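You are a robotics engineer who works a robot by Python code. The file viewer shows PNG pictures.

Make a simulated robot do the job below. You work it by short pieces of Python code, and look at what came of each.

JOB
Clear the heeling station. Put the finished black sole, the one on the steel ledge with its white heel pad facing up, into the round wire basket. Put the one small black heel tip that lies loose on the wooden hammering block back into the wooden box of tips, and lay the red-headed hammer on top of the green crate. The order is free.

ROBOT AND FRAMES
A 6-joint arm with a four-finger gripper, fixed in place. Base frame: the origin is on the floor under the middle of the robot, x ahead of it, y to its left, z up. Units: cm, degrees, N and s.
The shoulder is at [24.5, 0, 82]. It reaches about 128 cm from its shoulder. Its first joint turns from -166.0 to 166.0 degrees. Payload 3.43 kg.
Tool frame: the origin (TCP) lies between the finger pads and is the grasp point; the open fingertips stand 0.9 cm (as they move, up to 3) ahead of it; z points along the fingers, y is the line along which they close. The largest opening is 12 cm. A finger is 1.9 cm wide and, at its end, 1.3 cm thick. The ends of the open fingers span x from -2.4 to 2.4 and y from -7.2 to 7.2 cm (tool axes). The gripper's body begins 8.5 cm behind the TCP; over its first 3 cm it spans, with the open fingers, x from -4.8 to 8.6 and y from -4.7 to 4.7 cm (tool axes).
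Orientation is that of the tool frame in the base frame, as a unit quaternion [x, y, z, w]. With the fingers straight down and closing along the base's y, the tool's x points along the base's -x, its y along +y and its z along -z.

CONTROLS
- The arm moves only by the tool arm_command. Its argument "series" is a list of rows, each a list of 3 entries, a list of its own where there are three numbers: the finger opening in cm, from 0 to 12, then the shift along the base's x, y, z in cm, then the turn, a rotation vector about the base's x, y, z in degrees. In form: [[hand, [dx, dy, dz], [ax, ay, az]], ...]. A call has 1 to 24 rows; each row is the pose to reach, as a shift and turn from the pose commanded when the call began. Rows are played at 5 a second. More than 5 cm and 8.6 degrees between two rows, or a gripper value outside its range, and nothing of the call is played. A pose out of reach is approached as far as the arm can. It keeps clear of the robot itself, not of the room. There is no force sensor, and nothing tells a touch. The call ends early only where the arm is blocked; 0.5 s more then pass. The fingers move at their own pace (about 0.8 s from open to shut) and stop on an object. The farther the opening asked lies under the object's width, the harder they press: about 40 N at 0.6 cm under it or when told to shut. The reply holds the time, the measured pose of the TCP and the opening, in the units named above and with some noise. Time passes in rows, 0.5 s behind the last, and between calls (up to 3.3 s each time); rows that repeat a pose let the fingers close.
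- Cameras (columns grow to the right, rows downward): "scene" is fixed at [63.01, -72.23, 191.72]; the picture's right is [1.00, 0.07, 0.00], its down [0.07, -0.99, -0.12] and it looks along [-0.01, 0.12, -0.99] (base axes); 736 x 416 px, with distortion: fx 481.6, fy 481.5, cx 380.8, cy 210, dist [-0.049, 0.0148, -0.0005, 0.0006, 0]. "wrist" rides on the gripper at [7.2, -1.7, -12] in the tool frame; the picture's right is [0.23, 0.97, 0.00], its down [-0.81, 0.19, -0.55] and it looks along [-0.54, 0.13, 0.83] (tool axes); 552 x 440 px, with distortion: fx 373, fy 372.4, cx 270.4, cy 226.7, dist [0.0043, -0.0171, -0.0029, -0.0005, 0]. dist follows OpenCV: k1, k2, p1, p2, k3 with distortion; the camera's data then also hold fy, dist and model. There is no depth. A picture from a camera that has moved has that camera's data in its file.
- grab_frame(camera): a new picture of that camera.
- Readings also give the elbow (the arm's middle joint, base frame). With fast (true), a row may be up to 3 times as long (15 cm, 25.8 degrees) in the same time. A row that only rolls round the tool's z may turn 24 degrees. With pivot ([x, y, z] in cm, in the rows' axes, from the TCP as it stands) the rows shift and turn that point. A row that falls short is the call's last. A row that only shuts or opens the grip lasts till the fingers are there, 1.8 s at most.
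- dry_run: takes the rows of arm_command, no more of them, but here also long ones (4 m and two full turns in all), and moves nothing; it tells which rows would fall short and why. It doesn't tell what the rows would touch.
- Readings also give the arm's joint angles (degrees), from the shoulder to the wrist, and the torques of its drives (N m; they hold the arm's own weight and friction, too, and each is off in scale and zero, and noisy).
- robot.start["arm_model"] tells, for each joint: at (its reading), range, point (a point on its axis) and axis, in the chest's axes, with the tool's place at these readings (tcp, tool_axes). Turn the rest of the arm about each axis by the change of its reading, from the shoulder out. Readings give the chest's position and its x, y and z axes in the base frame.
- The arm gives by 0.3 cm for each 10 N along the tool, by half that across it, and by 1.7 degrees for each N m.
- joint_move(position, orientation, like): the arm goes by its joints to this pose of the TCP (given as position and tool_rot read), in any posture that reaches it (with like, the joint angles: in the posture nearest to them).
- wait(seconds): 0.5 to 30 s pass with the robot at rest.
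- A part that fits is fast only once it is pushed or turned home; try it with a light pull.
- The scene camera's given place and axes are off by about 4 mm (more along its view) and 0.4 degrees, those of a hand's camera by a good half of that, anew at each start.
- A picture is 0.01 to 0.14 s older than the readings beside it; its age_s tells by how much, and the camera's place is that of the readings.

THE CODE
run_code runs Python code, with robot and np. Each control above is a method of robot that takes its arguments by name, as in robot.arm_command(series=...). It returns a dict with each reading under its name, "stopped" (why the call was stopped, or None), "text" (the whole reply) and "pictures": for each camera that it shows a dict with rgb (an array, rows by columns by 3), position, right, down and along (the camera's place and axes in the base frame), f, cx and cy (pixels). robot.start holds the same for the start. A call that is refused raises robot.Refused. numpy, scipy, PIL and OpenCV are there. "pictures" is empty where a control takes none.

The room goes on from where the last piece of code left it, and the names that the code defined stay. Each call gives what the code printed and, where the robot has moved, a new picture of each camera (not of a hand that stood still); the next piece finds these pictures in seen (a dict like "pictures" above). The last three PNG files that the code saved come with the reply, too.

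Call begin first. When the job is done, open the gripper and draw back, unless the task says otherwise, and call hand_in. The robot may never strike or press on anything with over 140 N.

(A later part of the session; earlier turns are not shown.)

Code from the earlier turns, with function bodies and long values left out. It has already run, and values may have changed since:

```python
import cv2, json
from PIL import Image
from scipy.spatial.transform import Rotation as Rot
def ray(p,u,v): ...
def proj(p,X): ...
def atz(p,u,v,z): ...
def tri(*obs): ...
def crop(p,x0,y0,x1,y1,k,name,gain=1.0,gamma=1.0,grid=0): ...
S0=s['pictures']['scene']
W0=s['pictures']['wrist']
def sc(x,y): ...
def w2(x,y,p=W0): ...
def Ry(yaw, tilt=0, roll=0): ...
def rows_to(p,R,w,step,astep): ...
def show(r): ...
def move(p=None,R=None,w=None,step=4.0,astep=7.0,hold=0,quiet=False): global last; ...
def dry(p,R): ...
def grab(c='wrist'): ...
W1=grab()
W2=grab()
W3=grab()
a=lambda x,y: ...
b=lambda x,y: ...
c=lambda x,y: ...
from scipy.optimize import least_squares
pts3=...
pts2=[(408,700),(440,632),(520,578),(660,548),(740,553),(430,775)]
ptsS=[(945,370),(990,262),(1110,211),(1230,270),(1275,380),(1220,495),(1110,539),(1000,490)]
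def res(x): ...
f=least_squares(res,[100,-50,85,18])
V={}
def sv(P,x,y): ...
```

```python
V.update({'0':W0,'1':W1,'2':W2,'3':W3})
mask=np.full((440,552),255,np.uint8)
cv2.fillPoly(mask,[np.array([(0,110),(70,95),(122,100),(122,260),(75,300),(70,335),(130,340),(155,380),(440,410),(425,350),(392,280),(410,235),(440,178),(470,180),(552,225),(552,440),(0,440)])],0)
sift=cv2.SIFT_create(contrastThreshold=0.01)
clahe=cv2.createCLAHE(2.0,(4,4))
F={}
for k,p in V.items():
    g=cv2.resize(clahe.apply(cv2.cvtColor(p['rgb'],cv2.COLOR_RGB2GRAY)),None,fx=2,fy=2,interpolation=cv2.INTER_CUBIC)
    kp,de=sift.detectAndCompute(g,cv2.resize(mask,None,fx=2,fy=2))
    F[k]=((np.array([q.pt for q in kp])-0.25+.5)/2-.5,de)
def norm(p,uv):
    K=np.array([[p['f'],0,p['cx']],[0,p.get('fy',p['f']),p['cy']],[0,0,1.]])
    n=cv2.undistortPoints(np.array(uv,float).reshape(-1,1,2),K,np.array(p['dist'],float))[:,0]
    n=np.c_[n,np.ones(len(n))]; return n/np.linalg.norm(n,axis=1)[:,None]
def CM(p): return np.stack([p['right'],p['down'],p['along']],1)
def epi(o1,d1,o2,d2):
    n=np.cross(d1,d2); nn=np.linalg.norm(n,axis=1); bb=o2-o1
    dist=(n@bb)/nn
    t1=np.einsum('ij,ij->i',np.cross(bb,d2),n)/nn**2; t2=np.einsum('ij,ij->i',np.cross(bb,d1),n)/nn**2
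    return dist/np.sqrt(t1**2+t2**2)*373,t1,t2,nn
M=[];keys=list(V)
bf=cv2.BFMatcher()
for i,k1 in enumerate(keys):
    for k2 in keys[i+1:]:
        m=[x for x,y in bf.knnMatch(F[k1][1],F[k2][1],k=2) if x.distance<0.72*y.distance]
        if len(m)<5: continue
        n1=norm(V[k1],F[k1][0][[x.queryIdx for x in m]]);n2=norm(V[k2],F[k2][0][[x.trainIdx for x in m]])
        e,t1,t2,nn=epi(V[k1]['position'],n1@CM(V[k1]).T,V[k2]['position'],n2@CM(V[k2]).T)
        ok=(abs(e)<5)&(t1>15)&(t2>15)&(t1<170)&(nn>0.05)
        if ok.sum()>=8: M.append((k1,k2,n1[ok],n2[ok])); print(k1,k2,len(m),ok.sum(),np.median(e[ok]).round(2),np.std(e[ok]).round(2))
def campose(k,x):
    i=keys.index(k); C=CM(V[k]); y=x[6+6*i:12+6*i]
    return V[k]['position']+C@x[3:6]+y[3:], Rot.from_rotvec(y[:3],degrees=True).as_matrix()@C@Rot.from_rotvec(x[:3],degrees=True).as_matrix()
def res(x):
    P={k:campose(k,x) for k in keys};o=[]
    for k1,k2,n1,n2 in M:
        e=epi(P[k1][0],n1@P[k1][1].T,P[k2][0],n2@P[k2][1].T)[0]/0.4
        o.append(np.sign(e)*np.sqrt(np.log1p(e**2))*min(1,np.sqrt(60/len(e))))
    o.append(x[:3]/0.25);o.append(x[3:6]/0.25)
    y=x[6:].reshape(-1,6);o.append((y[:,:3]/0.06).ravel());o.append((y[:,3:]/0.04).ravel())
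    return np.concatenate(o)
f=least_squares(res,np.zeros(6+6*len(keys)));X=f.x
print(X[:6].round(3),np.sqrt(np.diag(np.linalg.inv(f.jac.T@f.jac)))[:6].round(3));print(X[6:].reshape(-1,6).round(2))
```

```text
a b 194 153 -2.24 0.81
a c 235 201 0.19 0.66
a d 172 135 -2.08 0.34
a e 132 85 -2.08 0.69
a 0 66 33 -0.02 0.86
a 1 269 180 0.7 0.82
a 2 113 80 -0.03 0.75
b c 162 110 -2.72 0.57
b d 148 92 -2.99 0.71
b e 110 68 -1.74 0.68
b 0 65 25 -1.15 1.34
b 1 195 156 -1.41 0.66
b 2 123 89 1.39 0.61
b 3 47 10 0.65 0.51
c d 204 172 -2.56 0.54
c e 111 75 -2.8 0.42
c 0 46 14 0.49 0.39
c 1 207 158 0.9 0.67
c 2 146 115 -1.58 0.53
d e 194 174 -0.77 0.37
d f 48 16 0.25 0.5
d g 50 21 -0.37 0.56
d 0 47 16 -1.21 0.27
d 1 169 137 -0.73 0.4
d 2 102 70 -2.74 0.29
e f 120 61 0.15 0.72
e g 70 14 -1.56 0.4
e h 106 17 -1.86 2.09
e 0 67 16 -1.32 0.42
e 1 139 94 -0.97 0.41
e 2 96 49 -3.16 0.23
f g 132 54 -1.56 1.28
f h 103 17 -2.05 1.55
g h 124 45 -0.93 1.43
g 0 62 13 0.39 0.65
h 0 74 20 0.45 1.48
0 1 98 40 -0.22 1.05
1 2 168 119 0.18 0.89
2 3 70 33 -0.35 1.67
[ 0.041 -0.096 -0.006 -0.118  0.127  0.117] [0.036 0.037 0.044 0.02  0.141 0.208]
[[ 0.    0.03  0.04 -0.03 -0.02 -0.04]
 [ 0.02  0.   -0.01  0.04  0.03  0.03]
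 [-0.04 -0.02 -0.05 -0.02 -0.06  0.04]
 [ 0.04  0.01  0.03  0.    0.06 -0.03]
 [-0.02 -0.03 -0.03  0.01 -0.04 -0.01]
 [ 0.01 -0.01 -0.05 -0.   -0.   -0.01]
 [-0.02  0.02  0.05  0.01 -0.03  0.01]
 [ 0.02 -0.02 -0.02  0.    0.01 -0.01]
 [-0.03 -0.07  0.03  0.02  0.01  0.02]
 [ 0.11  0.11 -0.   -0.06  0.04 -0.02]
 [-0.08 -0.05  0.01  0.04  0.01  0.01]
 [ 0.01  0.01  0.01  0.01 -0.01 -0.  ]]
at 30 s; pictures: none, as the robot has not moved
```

```python
move([20,-70,92],Ry(-20))
move([50,-58,92],Ry(-20))
def lookpose(T,R,dist,u=0,v=-0.2):
    # TCP so that T appears at normalised (u,v) at distance dist
    d=np.array([-0.54,0.13,0.83])+u*np.array([0.23,0.97,0])+v*np.array([-0.81,0.19,-0.55]);d/=np.linalg.norm(d)
    return np.array(T)-R.apply(np.array([7.2,-1.7,-12])+dist*d)
T=[55.3,-55,68.3]
for k,R in (('i',Ry(-20,-30)),('j',Ry(-20,25))):
    p=lookpose(T,R,28); print(p.round(1),R.apply([0,0,1]).round(2)); dry(p,R)
```

```text
t 31.9 pos [20.02, -70.0, 92.06] w 11.96 stopped None q [95.0, 20.7, 0.0, 105.8, 0.8, 90.0, -74.9] tq [1.02, -32.52, -0.97, -21.02, 0.08, 0.15, -0.03]
   err [0.02 0.   0.06] 0.22
t 34.8 pos [49.94, -58.13, 92.07] w 11.96 stopped None q [67.7, 12.5, 0.0, 107.9, 0.8, 89.7, -47.6] tq [0.72, -28.21, -0.8, -19.44, 0.09, 0.0, -0.07]
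   err [-0.06 -0.13  0.07] 0.22
[ 45.9 -52.5  78.7] [ 0.47 -0.17 -0.87]
every row is in reach
[ 57.8 -56.8  82.2] [-0.4   0.14 -0.91]
every row is in reach
at 35 s; pictures: scene, wrist
```

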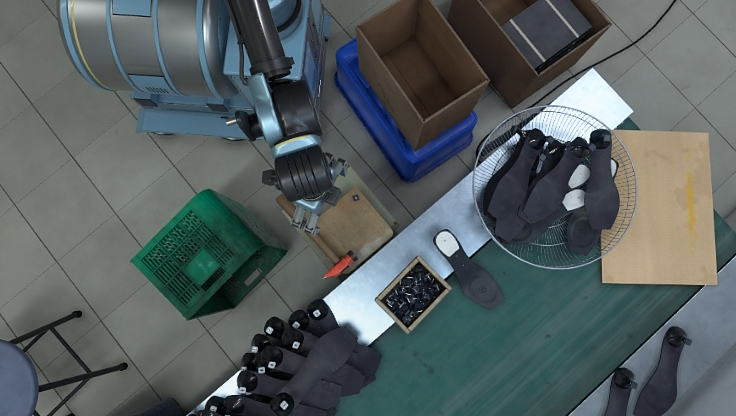

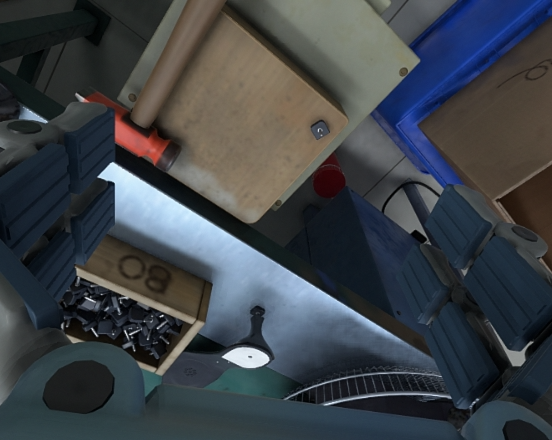

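```python
V['k']=seen['wrist']
R=Ry(-20,-30); move(lookpose(T,R,28)+[0,0,1],R,hold=2); V['i']=grab()
move([52,-56,88],Ry(-20))
R=Ry(-20,25); move(lookpose(T,R,28),R,hold=2); V['j']=grab()
R=Ry(-20,0,25); move([55,-55,86],R,hold=2); V['l']=grab()
R=Ry(-20,0,-25); move([52,-58,86],R,hold=2); V['m']=grab()
move([55,-58,88],Ry(-20))
Image.fromarray(np.vstack([np.hstack([V['i']['rgb'],V['j']['rgb']]),np.hstack([V['l']['rgb'],V['m']['rgb']])])).save('a.png')
```

```text
t 36.5 pos [45.73, -52.5, 79.64] w 11.96 stopped None q [80.2, 7.9, 0.0, 133.2, 27.7, 75.1, -63.9] tq [-0.11, -21.31, -1.24, -16.63, 0.84, -0.59, 0.13]
   err [-0.16 -0.04 -0.07] 0.46
t 38.0 pos [51.75, -56.1, 87.87] w 11.96 stopped None q [65.3, 13.0, 0.0, 113.5, 0.7, 89.6, -45.3] tq [0.54, -27.97, -0.79, -19.39, 0.08, -0.14, 0.07]
   err [-0.25 -0.1  -0.13] 0.12
t 39.4 pos [57.48, -56.93, 82.1] w 11.96 stopped None q [55.7, 28.9, 0.0, 117.8, -14.5, 109.4, -38.1] tq [0.79, -36.18, -1.2, -18.3, -0.52, 0.75, 0.02]
   err [-0.32 -0.14 -0.13] 0.27
t 41.3 pos [54.84, -55.05, 85.98] w 11.96 stopped None q [54.4, 8.9, 0.0, 120.6, -20.5, 75.6, -31.7] tq [-0.22, -24.29, -0.92, -18.72, -0.81, -0.6, 0.07]
   err [-0.16 -0.05 -0.02] 0.14
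t 43.9 pos [51.99, -58.09, 85.97] w 11.96 stopped None q [71.7, 25.0, 0.0, 114.7, 16.8, 108.9, -49.0] tq [0.2, -33.51, -0.66, -18.63, 0.47, 0.71, 0.08]
   err [-0.01 -0.09 -0.03] 0.31
t 45.2 pos [54.78, -57.93, 87.91] w 11.96 stopped None q [63.6, 16.1, 0.0, 112.4, 0.7, 89.4, -43.5] tq [0.77, -29.91, -0.4, -19.59, 0.05, -0.09, -0.02]
   err [-0.22  0.07 -0.09] 0.33
at 45 s; pictures: scene, wrist, a.png
```

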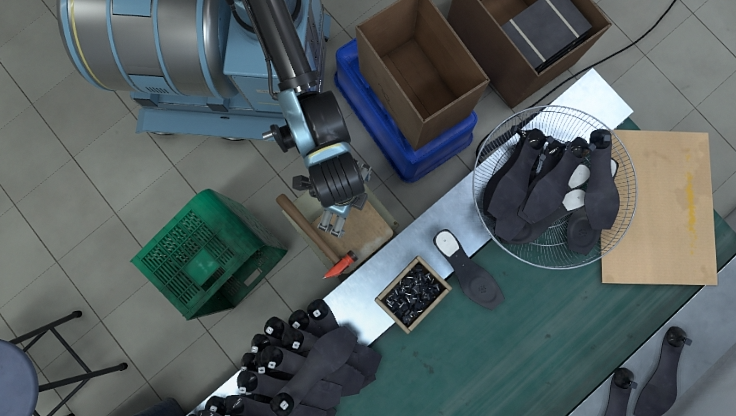

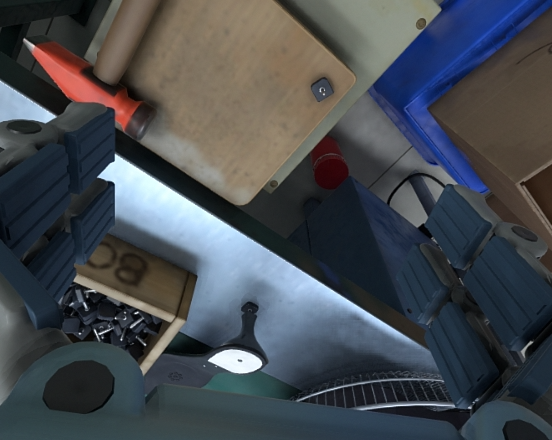

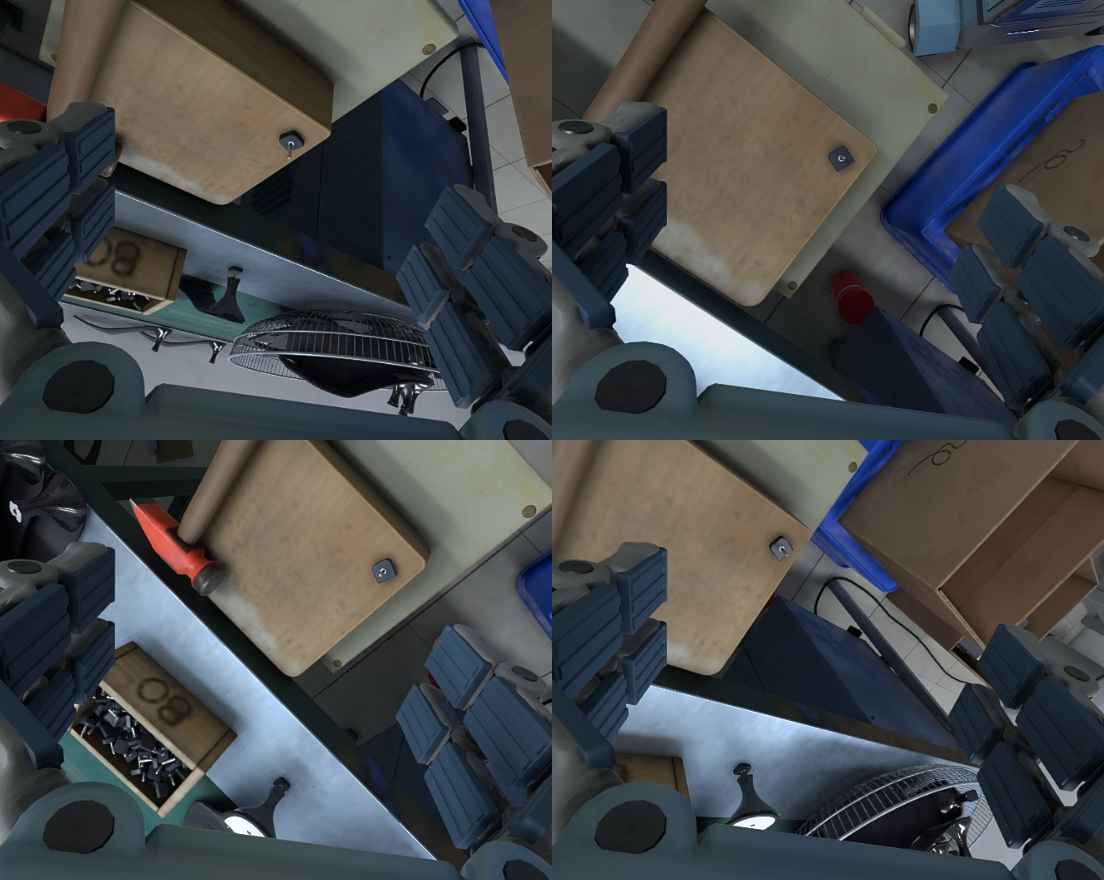

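```python
def feats(p):
    g=cv2.resize(clahe.apply(cv2.cvtColor(p['rgb'],cv2.COLOR_RGB2GRAY)),None,fx=2,fy=2,interpolation=cv2.INTER_CUBIC)
    kp,de=sift.detectAndCompute(g,cv2.resize(mask,None,fx=2,fy=2))
    return ((np.array([q.pt for q in kp])-0.25+.5)/2-.5,de)
for k in V:
    if k not in F: F[k]=feats(V[k])
M=[];keys=list(V)
for i,k1 in enumerate(keys):
    for k2 in keys[i+1:]:
        m=[x for x,y in bf.knnMatch(F[k1][1],F[k2][1],k=2) if x.distance<0.72*y.distance]
        if len(m)<5: continue
        n1=norm(V[k1],F[k1][0][[x.queryIdx for x in m]]);n2=norm(V[k2],F[k2][0][[x.trainIdx for x in m]])
        e,t1,t2,nn=epi(V[k1]['position'],n1@CM(V[k1]).T,V[k2]['position'],n2@CM(V[k2]).T)
        ok=(abs(e)<5)&(t1>15)&(t2>15)&(t1<170)&(nn>0.05)
        if ok.sum()>=12: M.append((k1,k2,n1[ok],n2[ok]))
f=least_squares(res,np.r_[X[:6],np.zeros(6*len(keys))],max_nfev=40);X=f.x
print(len(M),X[:6].round(3),np.sqrt(np.diag(np.linalg.inv(f.jac.T@f.jac)))[:6].round(3));print(X[6:].reshape(-1,6).std(0).round(2))
def fix(p):
    q=dict(p);C=CM(p);q['position']=p['position']+C@X[3:6];C=C@Rot.from_rotvec(X[:3],degrees=True).as_matrix()
    q['right'],q['down'],q['along']=C.T; return q
U={}
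for k in keys:
    o,C=campose(k,X);q=dict(V[k]);q['position']=o;q['right'],q['down'],q['along']=C.T;U[k]=q
P=[]
for k1,k2,n1,n2 in M:
    d1=n1@CM(U[k1]).T;d2=n2@CM(U[k2]).T
    e,t1,t2,nn=epi(U[k1]['position'],d1,U[k2]['position'],d2);ok=(abs(e)<0.7)&(nn>0.25)
    P.append((U[k1]['position']+d1*t1[:,None])[ok])
P=np.vstack(P)
q=P[(np.hypot(P[:,0]-55,P[:,1]+61)<7)&(abs(P[:,2]-68)<2)];print('block',len(q),np.percentile(q[:,2],[10,25,50,75,90]))
q=P[abs(P[:,2])<4];print('floor',len(q),np.percentile(q[:,2],[10,25,50,75,90]))
q=P[(np.hypot(P[:,0]-5,P[:,1]+73)<18)&(abs(P[:,2]-47)<5)];print('crate',len(q),np.percentile(q[:,2],[10,25,50,75,90]))
tiles=[]
for k in 'ajilmd':
    u,v=proj(U[k],[55.35,-54.1,68.5])[0].round().astype(int);print(k,u-25,v-25)
    tiles.append(cv2.resize(U[k]['rgb'][v-25:v+25,u-25:u+25],None,fx=8,fy=8,interpolation=cv2.INTER_CUBIC))
Image.fromarray(np.vstack([np.hstack(tiles[:3]),np.hstack(tiles[3:])])).save('a.png')
```

```text
87 [ 0.05  -0.106 -0.012 -0.115 -0.047  0.391] [0.028 0.031 0.035 0.017 0.033 0.052]
[0.04 0.04 0.03 0.03 0.04 0.03]
block 2770 [67.53765005 67.58674759 67.62542911 67.66776923 67.72127853]
floor 30 [-0.46205314 -0.29804424  0.30625706  0.5991747   0.90356947]
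crate 98 [46.3323413  46.53864161 46.65630259 46.84037805 47.01435931]
a 286 104
j 265 129
i 265 120
l 358 104
m 206 82
d 249 3
at 45 s; pictures: a.png
```

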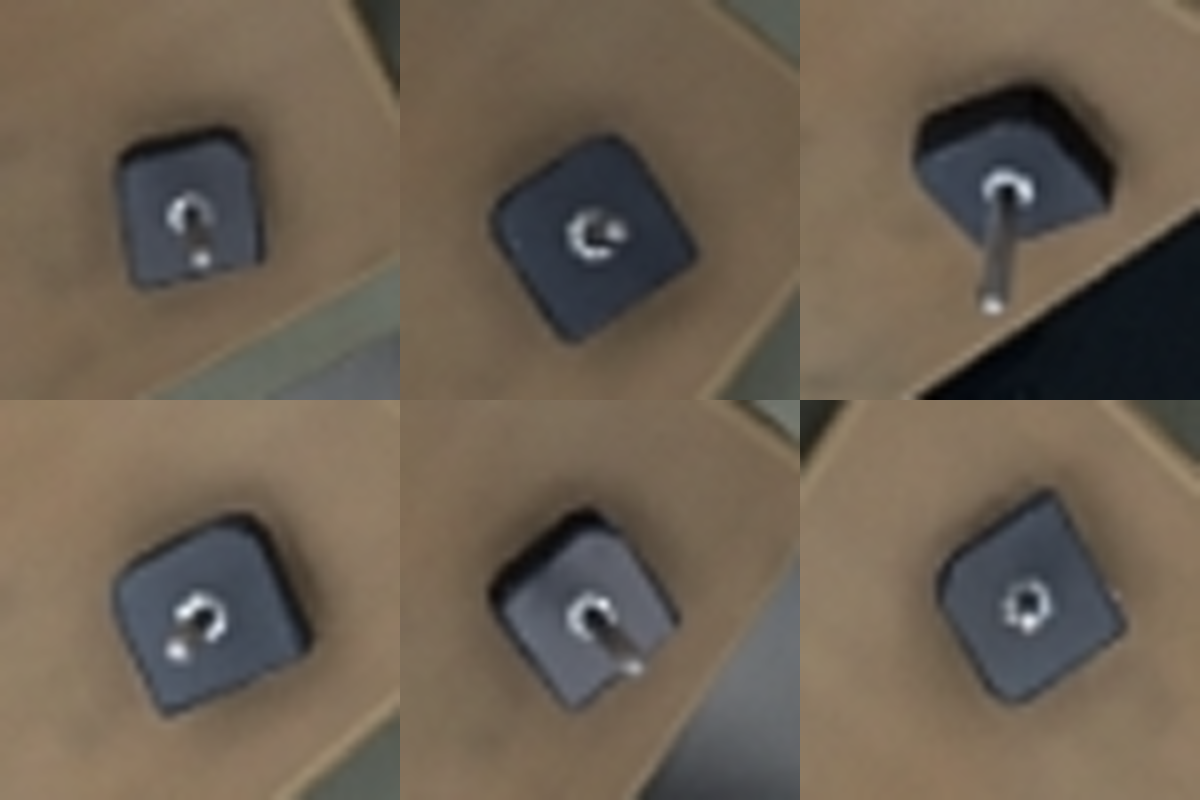

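```python
off={'a':(286,104,0,0),'j':(265,129,400,0),'i':(265,120,800,0),'l':(358,104,0,400),'m':(206,82,400,400),'d':(249,3,800,400)}
def t(k,x,y):
    o=off[k];return (U[k],o[0]+(x-o[2]+.5)/8-.5,o[1]+(y-o[3]+.5)/8-.5)
print('ring',tri(t('a',190,216),t('j',594,236),t('i',1008,192),t('l',201,619),t('m',591,615),t('d',1027,603)))
print('pin',tri(t('a',201,259),t('j',616,232),t('i',992,304),t('l',177,651),t('m',632,665),t('d',1030,621)))
print('c1',tri(t('a',135,292),t('j',572,347),t('l',165,718),t('m',572,712),t('d',1128,628)))
print('c2',tri(t('a',264,264),t('j',699,256),t('i',1110,211),t('l',305,655),t('m',680,625),t('d',1053,487)))
for x,y in ((572,347),(699,256),(612,122),(484,212)): print(atz(*t('j',x,y),68.15).round(2))
G={}
for w in (12,8,6,4,2.5,1.4,0):
    r=move(w=w,hold=3,quiet=True); G[w]=(fix(grab()),r); print(w,r['width'])
Image.fromarray(np.vstack([np.hstack([G[w][0]['rgb'] for w in (8,6,4)]),np.hstack([G[w][0]['rgb'] for w in (2.5,1.4,0)])])).save('a.png')
crop(G[2.5][0],150,100,450,400,4,'b.png',gamma=0.7,grid=20)
crop(G[0][0],150,100,450,400,4,'c.png',gamma=0.7,grid=20)
```

```text
ring (array([ 55.59, -54.15,  68.17]), [0.01, 0.01, 0.01, 0.02, 0.02, 0.0])
pin (array([ 55.6 , -54.16,  69.47]), [0.02, 0.01, 0.0, 0.01, 0.02, 0.01])
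c1 (array([ 56.57, -54.48,  68.09]), [0.03, 0.0, 0.02, 0.02, 0.01])
c2 (array([ 55.94, -53.21,  68.12]), [0.02, 0.03, 0.01, 0.01, 0.01, 0.03])
[ 56.56 -54.49  68.15]
[ 55.91 -53.22  68.15]
[ 54.61 -53.86  68.15]
[ 55.25 -55.13  68.15]
12 11.96
8 7.95
6 5.94
4 3.97
2.5 2.48
1.4 1.36
0 0.0
at 54 s; pictures: scene, wrist, a.png, b.png, c.png
```

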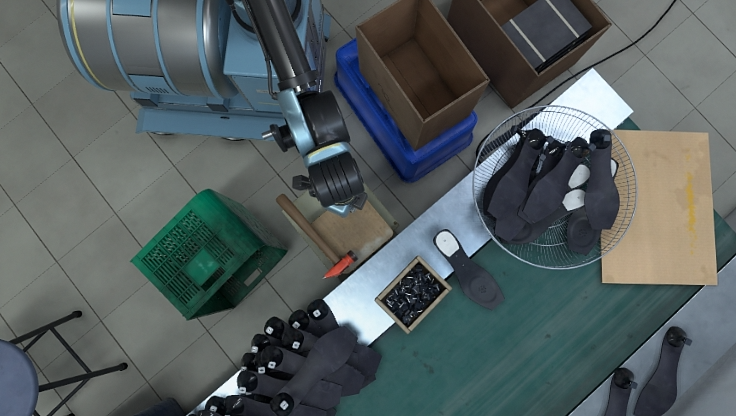

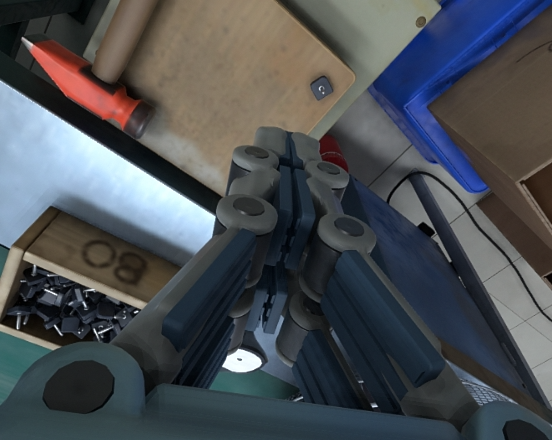

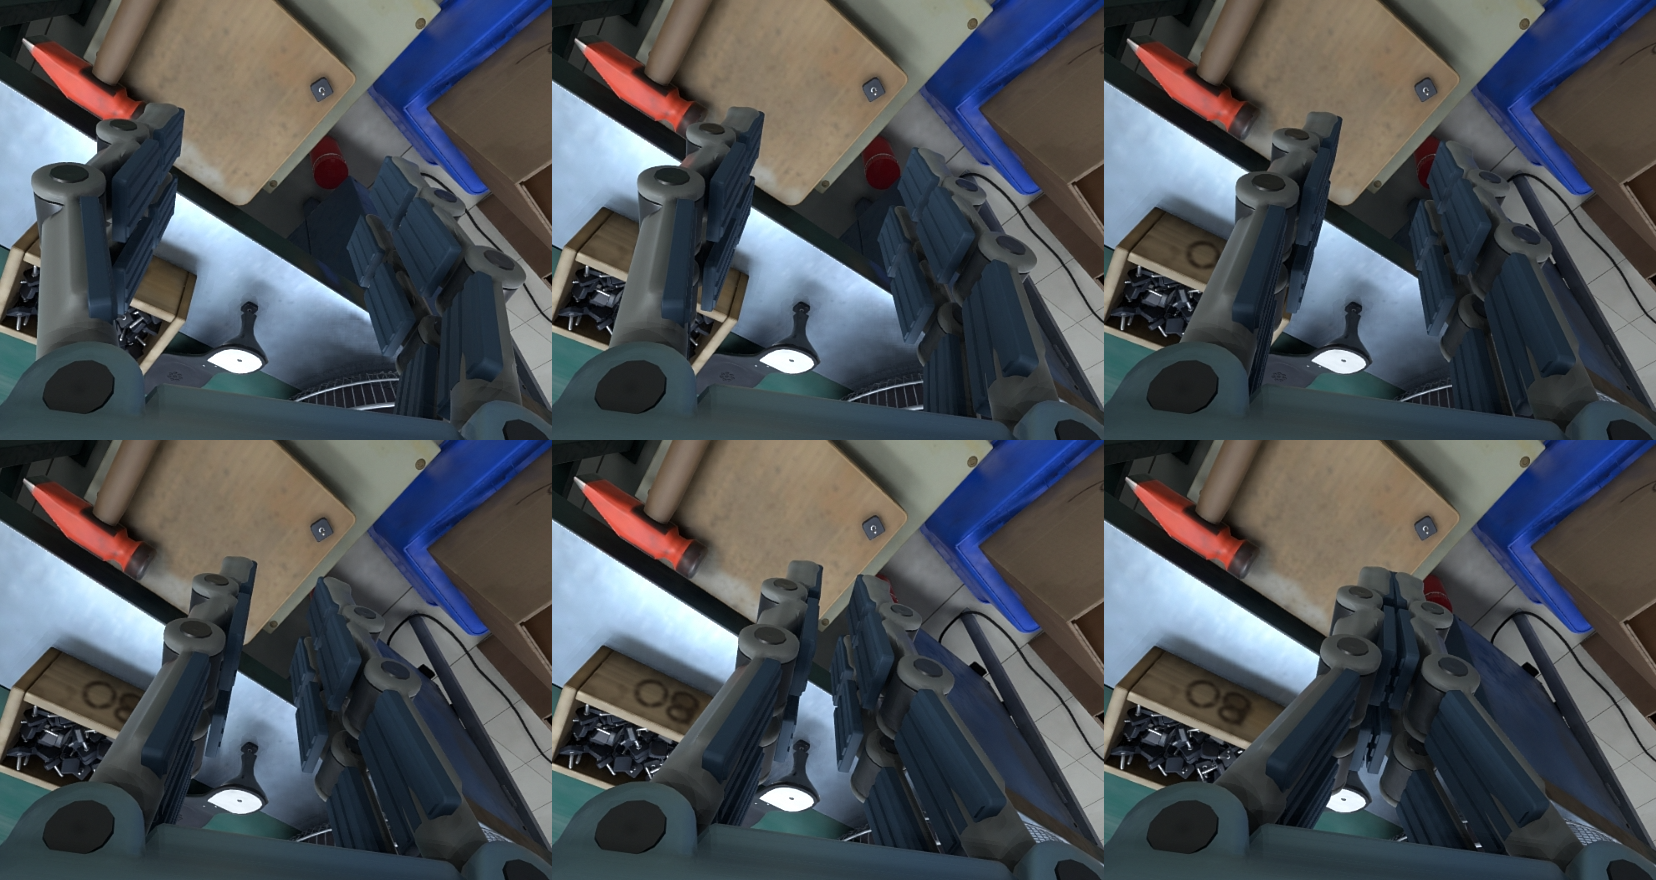

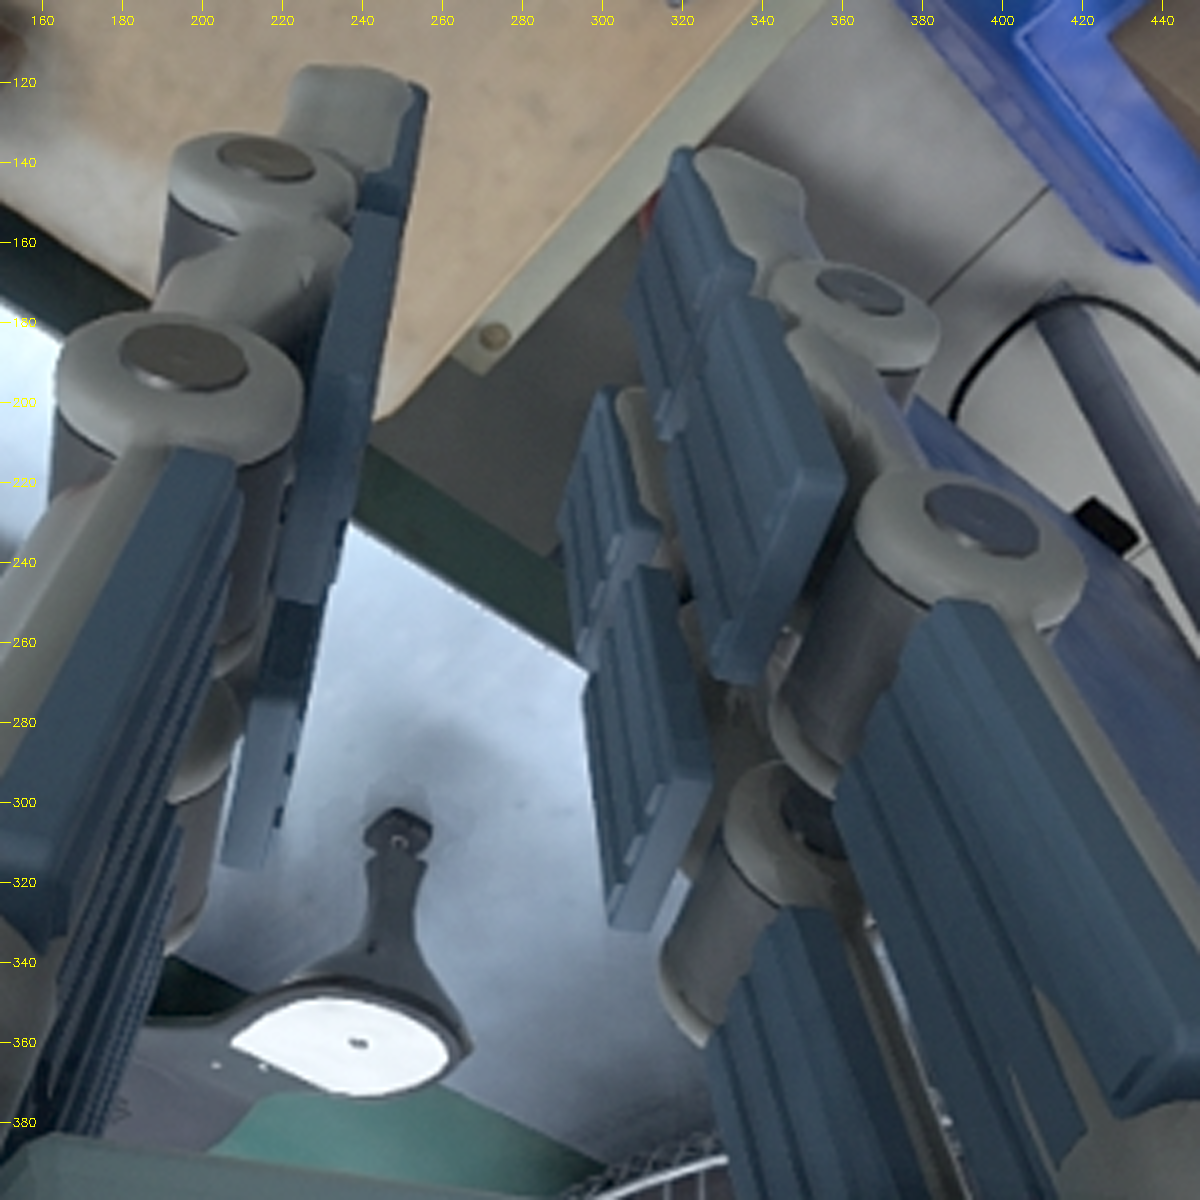

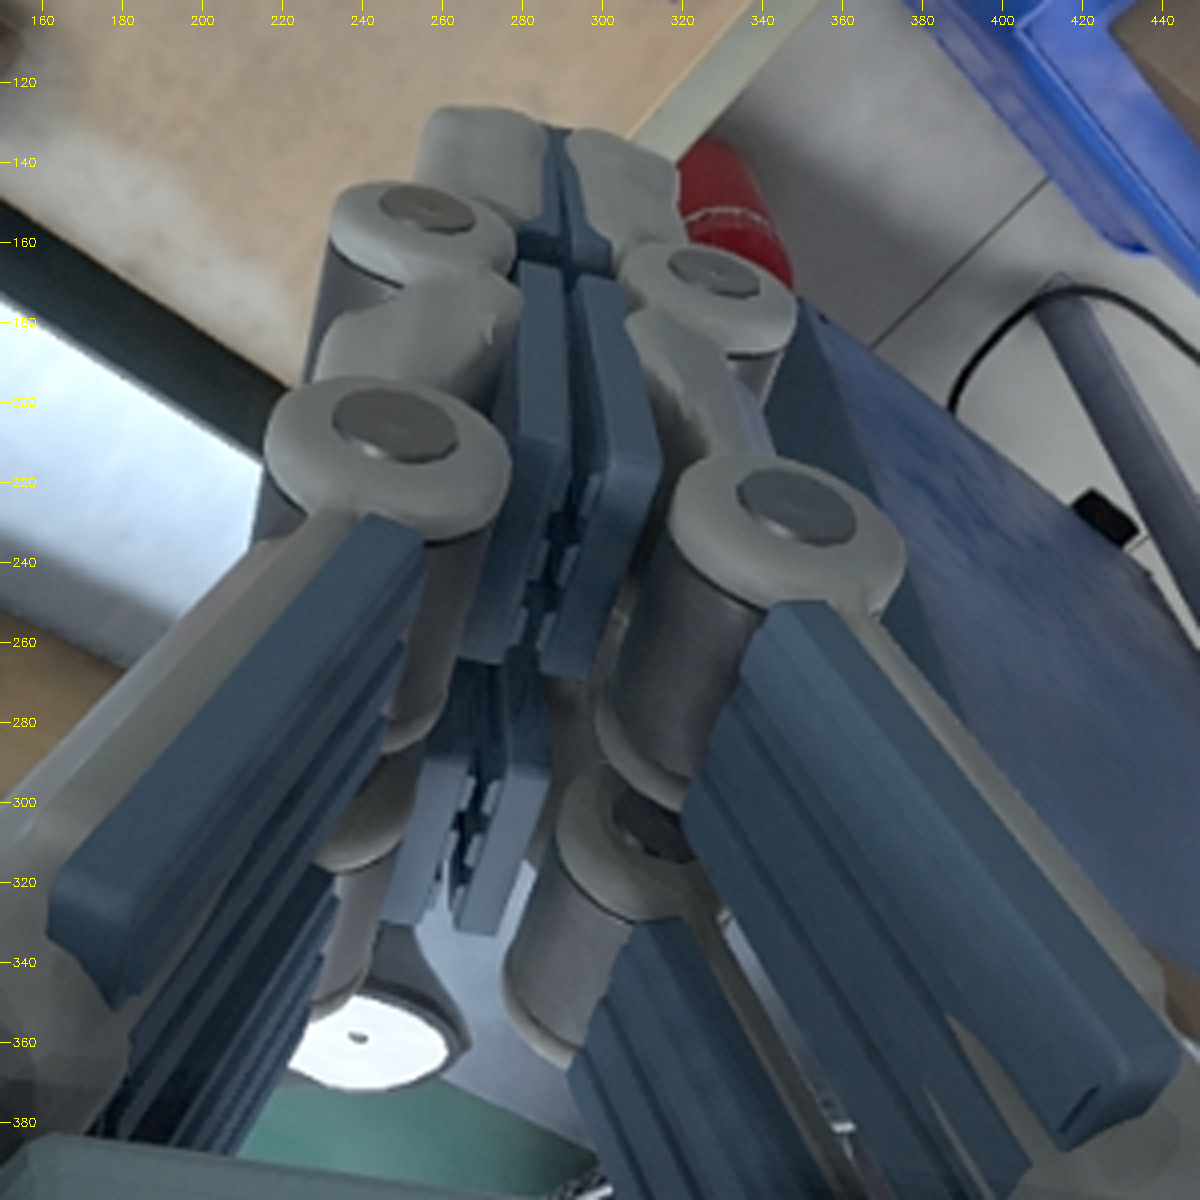

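```python
def toolray(w,u,v):
    p,r=G[w];o,d=ray(p,u,v);R=Rot.from_quat(r['tool_rot']);return R.inv().apply(o-np.array(r['position'])),R.inv().apply(d)
def padpt(w,u,v,sg):
    o,d=toolray(w,u,v);a=o+d*(sg*G[w][1]['width']/2-o[1])/d[1];b=o+d*(2.3-o[0])/d[0];return a.round(2),b.round(2)
print(toolray(12,270,226))
tiles=[]
pts={12:((115,108),(446,184)),8:((184,108),(385,156)),6:((211,112),(361,147)),4:((237,117),(336,141)),2.5:((256,122),(318,137)),1.4:((270,126),(305,135))}
for w,(L,Rr) in pts.items():
    print(w,padpt(w,*L,-1),padpt(w,*Rr,1))
    row=[]
    for u,v in (L,Rr):
        im=cv2.resize((255*(G[w][0]['rgb'][v-15:v+16,u-15:u+16]/255)**0.6).astype(np.uint8),None,fx=7,fy=7,interpolation=cv2.INTER_CUBIC);cv2.circle(im,(108,108),3,(255,0,0),-1);row.append(im)
    tiles.append(np.vstack(row))
Image.fromarray(np.hstack(tiles)).save('a.png')
print('far finger w12',padpt(12,115,183,-1),padpt(12,414,244,1),padpt(12,396,276,1),'near finger far corner',padpt(12,425,223,1))
print('w2.5',padpt(2.5,306,176,1),padpt(2.5,299,197,1),padpt(2.5,289,229,1))
```

```text
(array([  6.97934386,  -1.86071173, -11.75677924]), array([-0.53528946,  0.12313987,  0.83564452]))
12 (array([ 2.46, -5.98,  0.42]), array([ 2.3 , -6.13,  0.85])) (array([2.28, 5.98, 0.8 ]), array([2.3 , 5.95, 0.75]))
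8 (array([ 2.65, -3.98,  1.43]), array([ 2.3 , -4.15,  2.49])) (array([2.27, 3.98, 2.42]), array([2.3 , 3.93, 2.32]))
6 (array([ 2.98, -2.97,  0.67]), array([ 2.3 , -3.16,  2.76])) (array([2.33, 2.97, 2.67]), array([2.3 , 3.  , 2.75]))
4 (array([ 4.95, -1.98, -5.4 ]), array([ 2.3 , -2.14,  2.92])) (array([2.25, 1.98, 2.94]), array([2.3 , 1.95, 2.79]))
2.5 (array([ 1.05, -1.24,  6.17]), array([ 2.3 , -1.37,  2.25])) (array([2.07, 1.24, 2.88]), array([2.3 , 1.09, 2.17]))
1.4 (array([ 2.23, -0.68,  2.4 ]), array([ 2.3 , -0.69,  2.2 ])) (array([2.32, 0.68, 2.03]), array([2.3 , 0.69, 2.09]))
far finger w12 (array([-0.33, -5.98,  0.46]), array([ 2.3 , -4.5 , -3.93])) (array([-0.52,  5.98,  0.73]), array([ 2.3 ,  3.03, -3.97])) (array([-2.32,  5.98,  0.74]), array([ 2.3 ,  2.08, -5.47])) near finger far corner (array([0.52, 5.98, 0.77]), array([ 2.3 ,  3.82, -2.69]))
w2.5 (array([0.3 , 1.24, 2.83]), array([ 2.3 ,  0.29, -1.69])) (array([-0.81,  1.24,  2.91]), array([ 2.3 , -0.02, -3.13])) (array([-2.58,  1.24,  2.89]), array([ 2.3 , -0.37, -4.79]))
at 54 s; pictures: a.png
```

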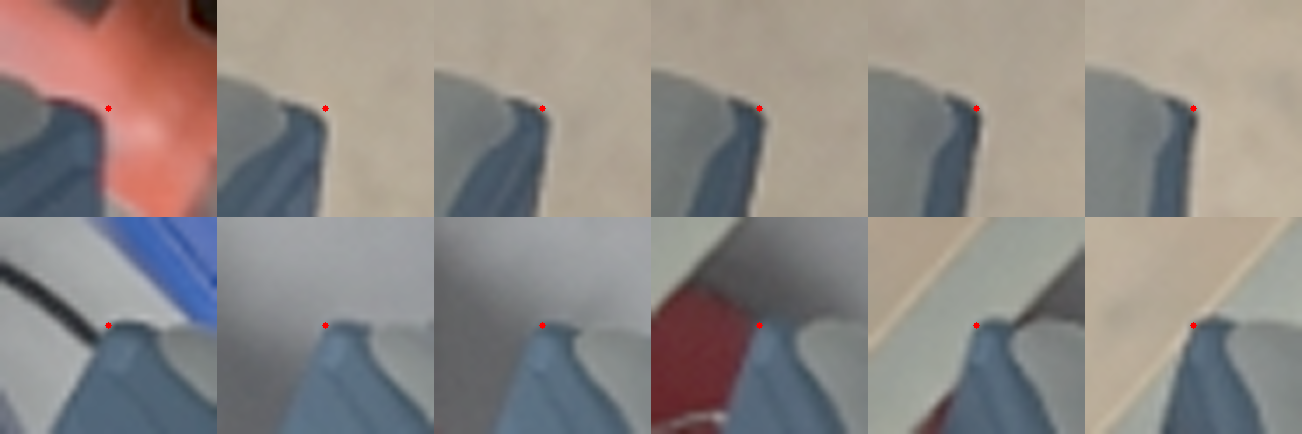

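```python
for w in G:
    p,r=G[w];R=Rot.from_quat(r['tool_rot']);print(w,r['position'],r['tool_rot'],R.inv().apply(p['position']-np.array(r['position'])).round(2),R.inv().apply(p['along']).round(4))
rs=[robot.grab_frame(camera='wrist') for i in range(5)]
print(rs[0].keys())
for r in rs:
    p=r['pictures']['wrist']
    if 'tool_rot' in r:
        R=Rot.from_quat(r['tool_rot']);print(r['position'],R.inv().apply(p['position']-np.array(r['position'])).round(2),R.inv().apply(p['along']).round(4),R.inv().apply(p['right']).round(4))
```

```text
12 [54.77, -57.91, 87.89] [0.174, 0.985, -0.001, 0.002] [  6.98  -1.86 -11.76] [-0.5366  0.1245  0.8346]
8 [54.78, -57.91, 87.9] [0.174, 0.985, -0.001, 0.002] [  6.97  -1.86 -11.77] [-0.5358  0.1241  0.8351]
6 [54.79, -57.91, 87.92] [0.174, 0.985, -0.001, 0.001] [  6.98  -1.86 -11.75] [-0.5367  0.124   0.8346]
4 [54.8, -57.91, 87.93] [0.174, 0.985, -0.002, 0.001] [  6.97  -1.87 -11.76] [-0.5357  0.1251  0.8351]
2.5 [54.8, -57.91, 87.95] [0.173, 0.985, -0.002, 0.001] [  6.81  -1.86 -11.88] [-0.535   0.1247  0.8356]
1.4 [54.77, -58.01, 87.88] [0.173, 0.985, 0.0, 0.004] [  6.86  -1.71 -11.87] [-0.5374  0.1236  0.8342]
0 [54.85, -57.94, 87.91] [0.173, 0.985, -0.001, 0.004] [  6.99  -1.77 -11.73] [-0.5365  0.1239  0.8347]
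dict_keys(['stopped', 'text', 'taken', 'pictures'])
at 54 s; pictures: none, as the robot has not moved
```

```python
acc=[]
for i in range(5):
    r=robot.wait(seconds=0.5);g=robot.grab_frame(camera='wrist');p=g['pictures']['wrist']
    R=Rot.from_quat(r['tool_rot']);o=R.inv().apply(p['position']-np.array(r['position']));C=R.inv().as_matrix()@CM(p)
    acc.append((o,C));print(r['position'],r['tool_rot'],p['position'],o.round(2),C[:,2].round(4),C[:,0].round(4))
print(g['text'])
```

```text
[54.85, -57.94, 87.91] [0.173, 0.985, -0.001, 0.004] [ 47.42 -57.05  99.93] [  7.19  -1.7  -12.08] [-0.5368  0.1258  0.8343] [ 2.275e-01  9.737e-01 -5.000e-04]
[54.85, -57.94, 87.91] [0.173, 0.985, -0.001, 0.004] [ 47.42 -57.05  99.93] [  7.19  -1.7  -12.08] [-0.5368  0.1258  0.8343] [ 2.275e-01  9.737e-01 -5.000e-04]
[54.85, -57.94, 87.91] [0.173, 0.985, -0.001, 0.004] [ 47.42 -57.06  99.93] [  7.19  -1.71 -12.08] [-0.5368  0.1258  0.8343] [ 2.275e-01  9.737e-01 -5.000e-04]
[54.85, -57.94, 87.91] [0.173, 0.985, -0.001, 0.004] [ 47.42 -57.05  99.93] [  7.19  -1.7  -12.08] [-0.5368  0.1258  0.8343] [ 2.275e-01  9.737e-01 -5.000e-04]
[54.85, -57.94, 87.91] [0.173, 0.985, -0.001, 0.004] [ 47.42 -57.05  99.93] [  7.19  -1.7  -12.08] [-0.5368  0.1258  0.8343] [ 2.275e-01  9.737e-01 -5.000e-04]
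taken
at 56 s; pictures: scene, wrist
```

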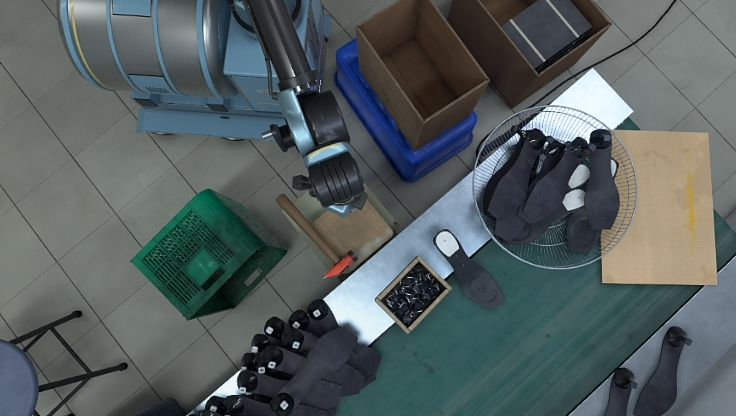

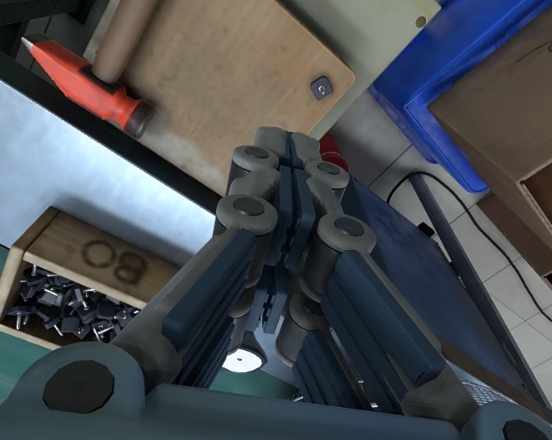

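```python
TC=dict(p);TC['position']=acc[0][0];TC['right'],TC['down'],TC['along']=acc[0][1].T;TC=fix(TC);print(TC['position'])
def toolray(w,u,v): return ray(TC,u,v)
for w,(L,Rr) in pts.items(): print(w,padpt(w,*L,-1)[1],padpt(w,*Rr,1))
o,d=ray(TC,289,131);print('closed',o+d*(2.3-o[0])/d[0])
print('far finger w12',padpt(12,414,244,1)[0],padpt(12,396,276,1)[0],'near finger far corner',padpt(12,425,223,1)[0])
print('w2.5',padpt(2.5,306,176,1)[0],padpt(2.5,299,197,1)[0],padpt(2.5,289,229,1)[0])
# orthophotos
def ortho(p,z,x0,x1,y0,y1,k,gamma=0.8):
    xs=np.arange(x0,x1,1/k);ys=np.arange(y1,y0,-1/k);xx,yy=np.meshgrid(xs,ys)
    uv=proj(p,np.c_[xx.ravel(),yy.ravel(),np.full(xx.size,z)]).astype(np.float32).reshape(*xx.shape,2)
    im=cv2.remap((255*(p['rgb']/255)**gamma).astype(np.uint8),uv[...,0],uv[...,1],cv2.INTER_CUBIC)
    for x in range(int(np.ceil(x0/5))*5,int(x1),5):
        for y in range(int(np.ceil(y0/5))*5,int(y1),5):
            cv2.drawMarker(im,(int((x-x0)*k),int((y1-y)*k)),(255,255,0),0,5)
        cv2.putText(im,str(x),(int((x-x0)*k)-8,12),0,0.4,(255,255,0),1)
    for y in range(int(np.ceil(y0/5))*5,int(y1),5): cv2.putText(im,str(y),(0,int((y1-y)*k)+4),0,0.4,(255,255,0),1)
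    return im
Image.fromarray(np.hstack([ortho(U['e'],68.9,31,63,-80,-48,20),ortho(U['d'],68.9,31,63,-80,-48,20)])).save('a.png')
Image.fromarray(np.hstack([ortho(U['f'],46.7,-17,28,-97,-52,14),ortho(U['h'],46.7,-17,28,-97,-52,14)])).save('b.png')
```

```text
[  6.99137355  -1.77335103 -11.72656471]
12 [ 2.3  -6.07  0.97] (array([2.33, 5.98, 0.69]), array([2.3 , 6.03, 0.77]))
8 [ 2.3  -4.06  2.59] (array([2.34, 3.98, 2.23]), array([2.3 , 4.02, 2.35]))
6 [ 2.3  -3.07  2.85] (array([2.42, 2.97, 2.41]), array([2.3 , 3.1 , 2.78]))
4 [ 2.3  -2.05  2.97] (array([2.36, 1.98, 2.65]), array([2.3 , 2.03, 2.82]))
2.5 [ 2.3  -1.28  2.9 ] (array([2.34, 1.24, 2.68]), array([2.3 , 1.27, 2.8 ]))
1.4 [ 2.3  -0.71  2.8 ] (array([2.36, 0.68, 2.49]), array([2.3 , 0.71, 2.68]))
closed [2.3        0.05835215 2.72476588]
far finger w12 [-0.45  5.98  0.63] [-2.23  5.98  0.65] near finger far corner [0.58 5.98 0.66]
w2.5 [0.61 1.24 2.63] [-0.47  1.24  2.71] [-2.21  1.24  2.7 ]
at 56 s; pictures: a.png, b.png
```

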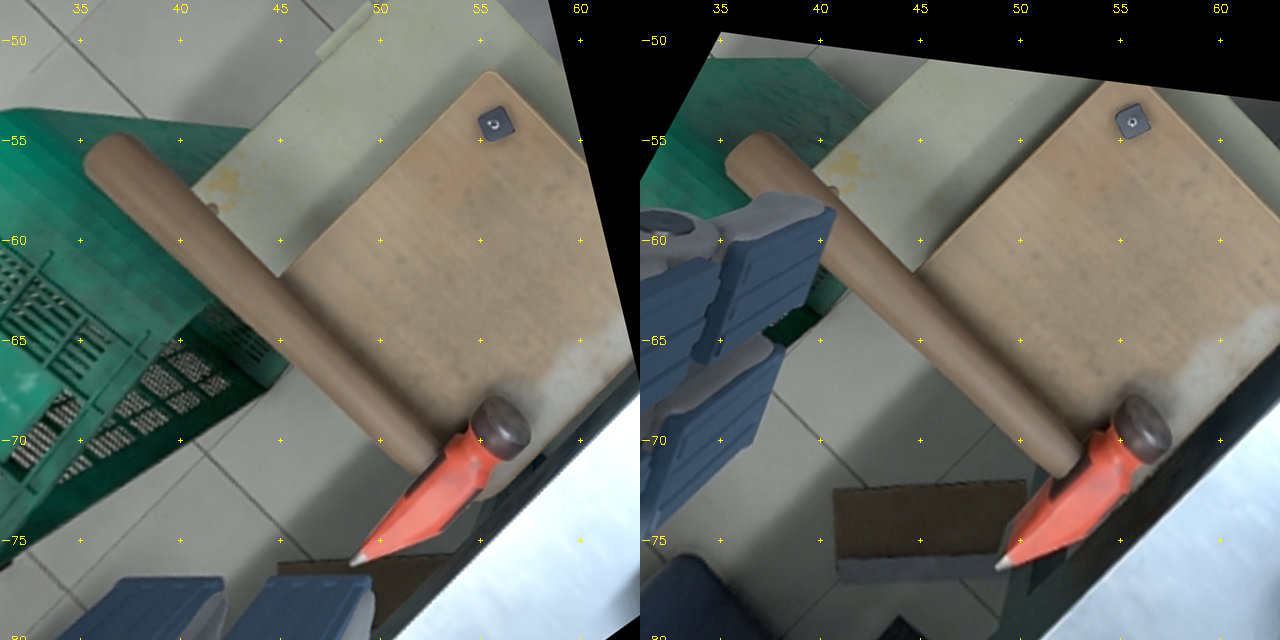

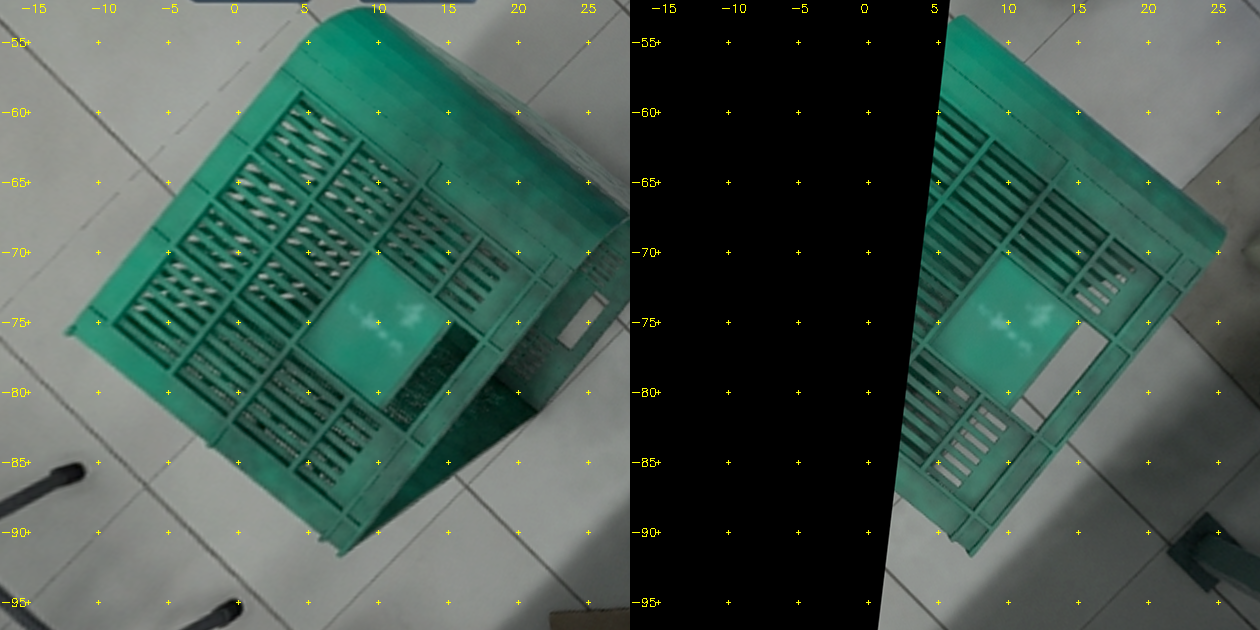

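```python
q=P[(np.hypot(P[:,0]-5,P[:,1]+73)<14)&(abs(P[:,2]-46.7)<1)]
A=np.c_[q[:,0]-5,q[:,1]+73,np.ones(len(q))];print('crate plane',np.linalg.lstsq(A,q[:,2],rcond=None)[0],len(q))
move([49.9,-68.7,88],Ry(-43.8),w=6)
move([49.9,-68.7,79],hold=2)
H1=fix(grab())
Image.fromarray(np.hstack([ortho(H1,68.9,38,62,-80,-56,25),ortho(U['e'],68.9,38,62,-80,-56,25)])).save('a.png')
crop(H1,0,0,552,440,2,'b.png',gamma=0.8)
```

```text
crate plane [-1.34957634e-02 -7.93519384e-03  4.67311936e+01] 80
t 57.6 pos [49.69, -68.87, 87.77] w 5.99 stopped None q [71.0, 24.9, 0.0, 109.2, 0.5, 89.5, -27.0] tq [0.68, -35.19, -0.99, -19.53, -0.06, -0.01, -0.02]
   err [-0.21 -0.17 -0.23] 0.34
t 58.8 pos [49.75, -68.61, 78.98] w 5.99 stopped None q [70.7, 28.8, 0.0, 119.2, 0.4, 89.4, -26.9] tq [-0.02, -36.83, -0.91, -18.59, -0.05, 0.05, 0.03]
   err [-0.15  0.09 -0.02] 0.46
at 59 s; pictures: scene, wrist, a.png, b.png
```

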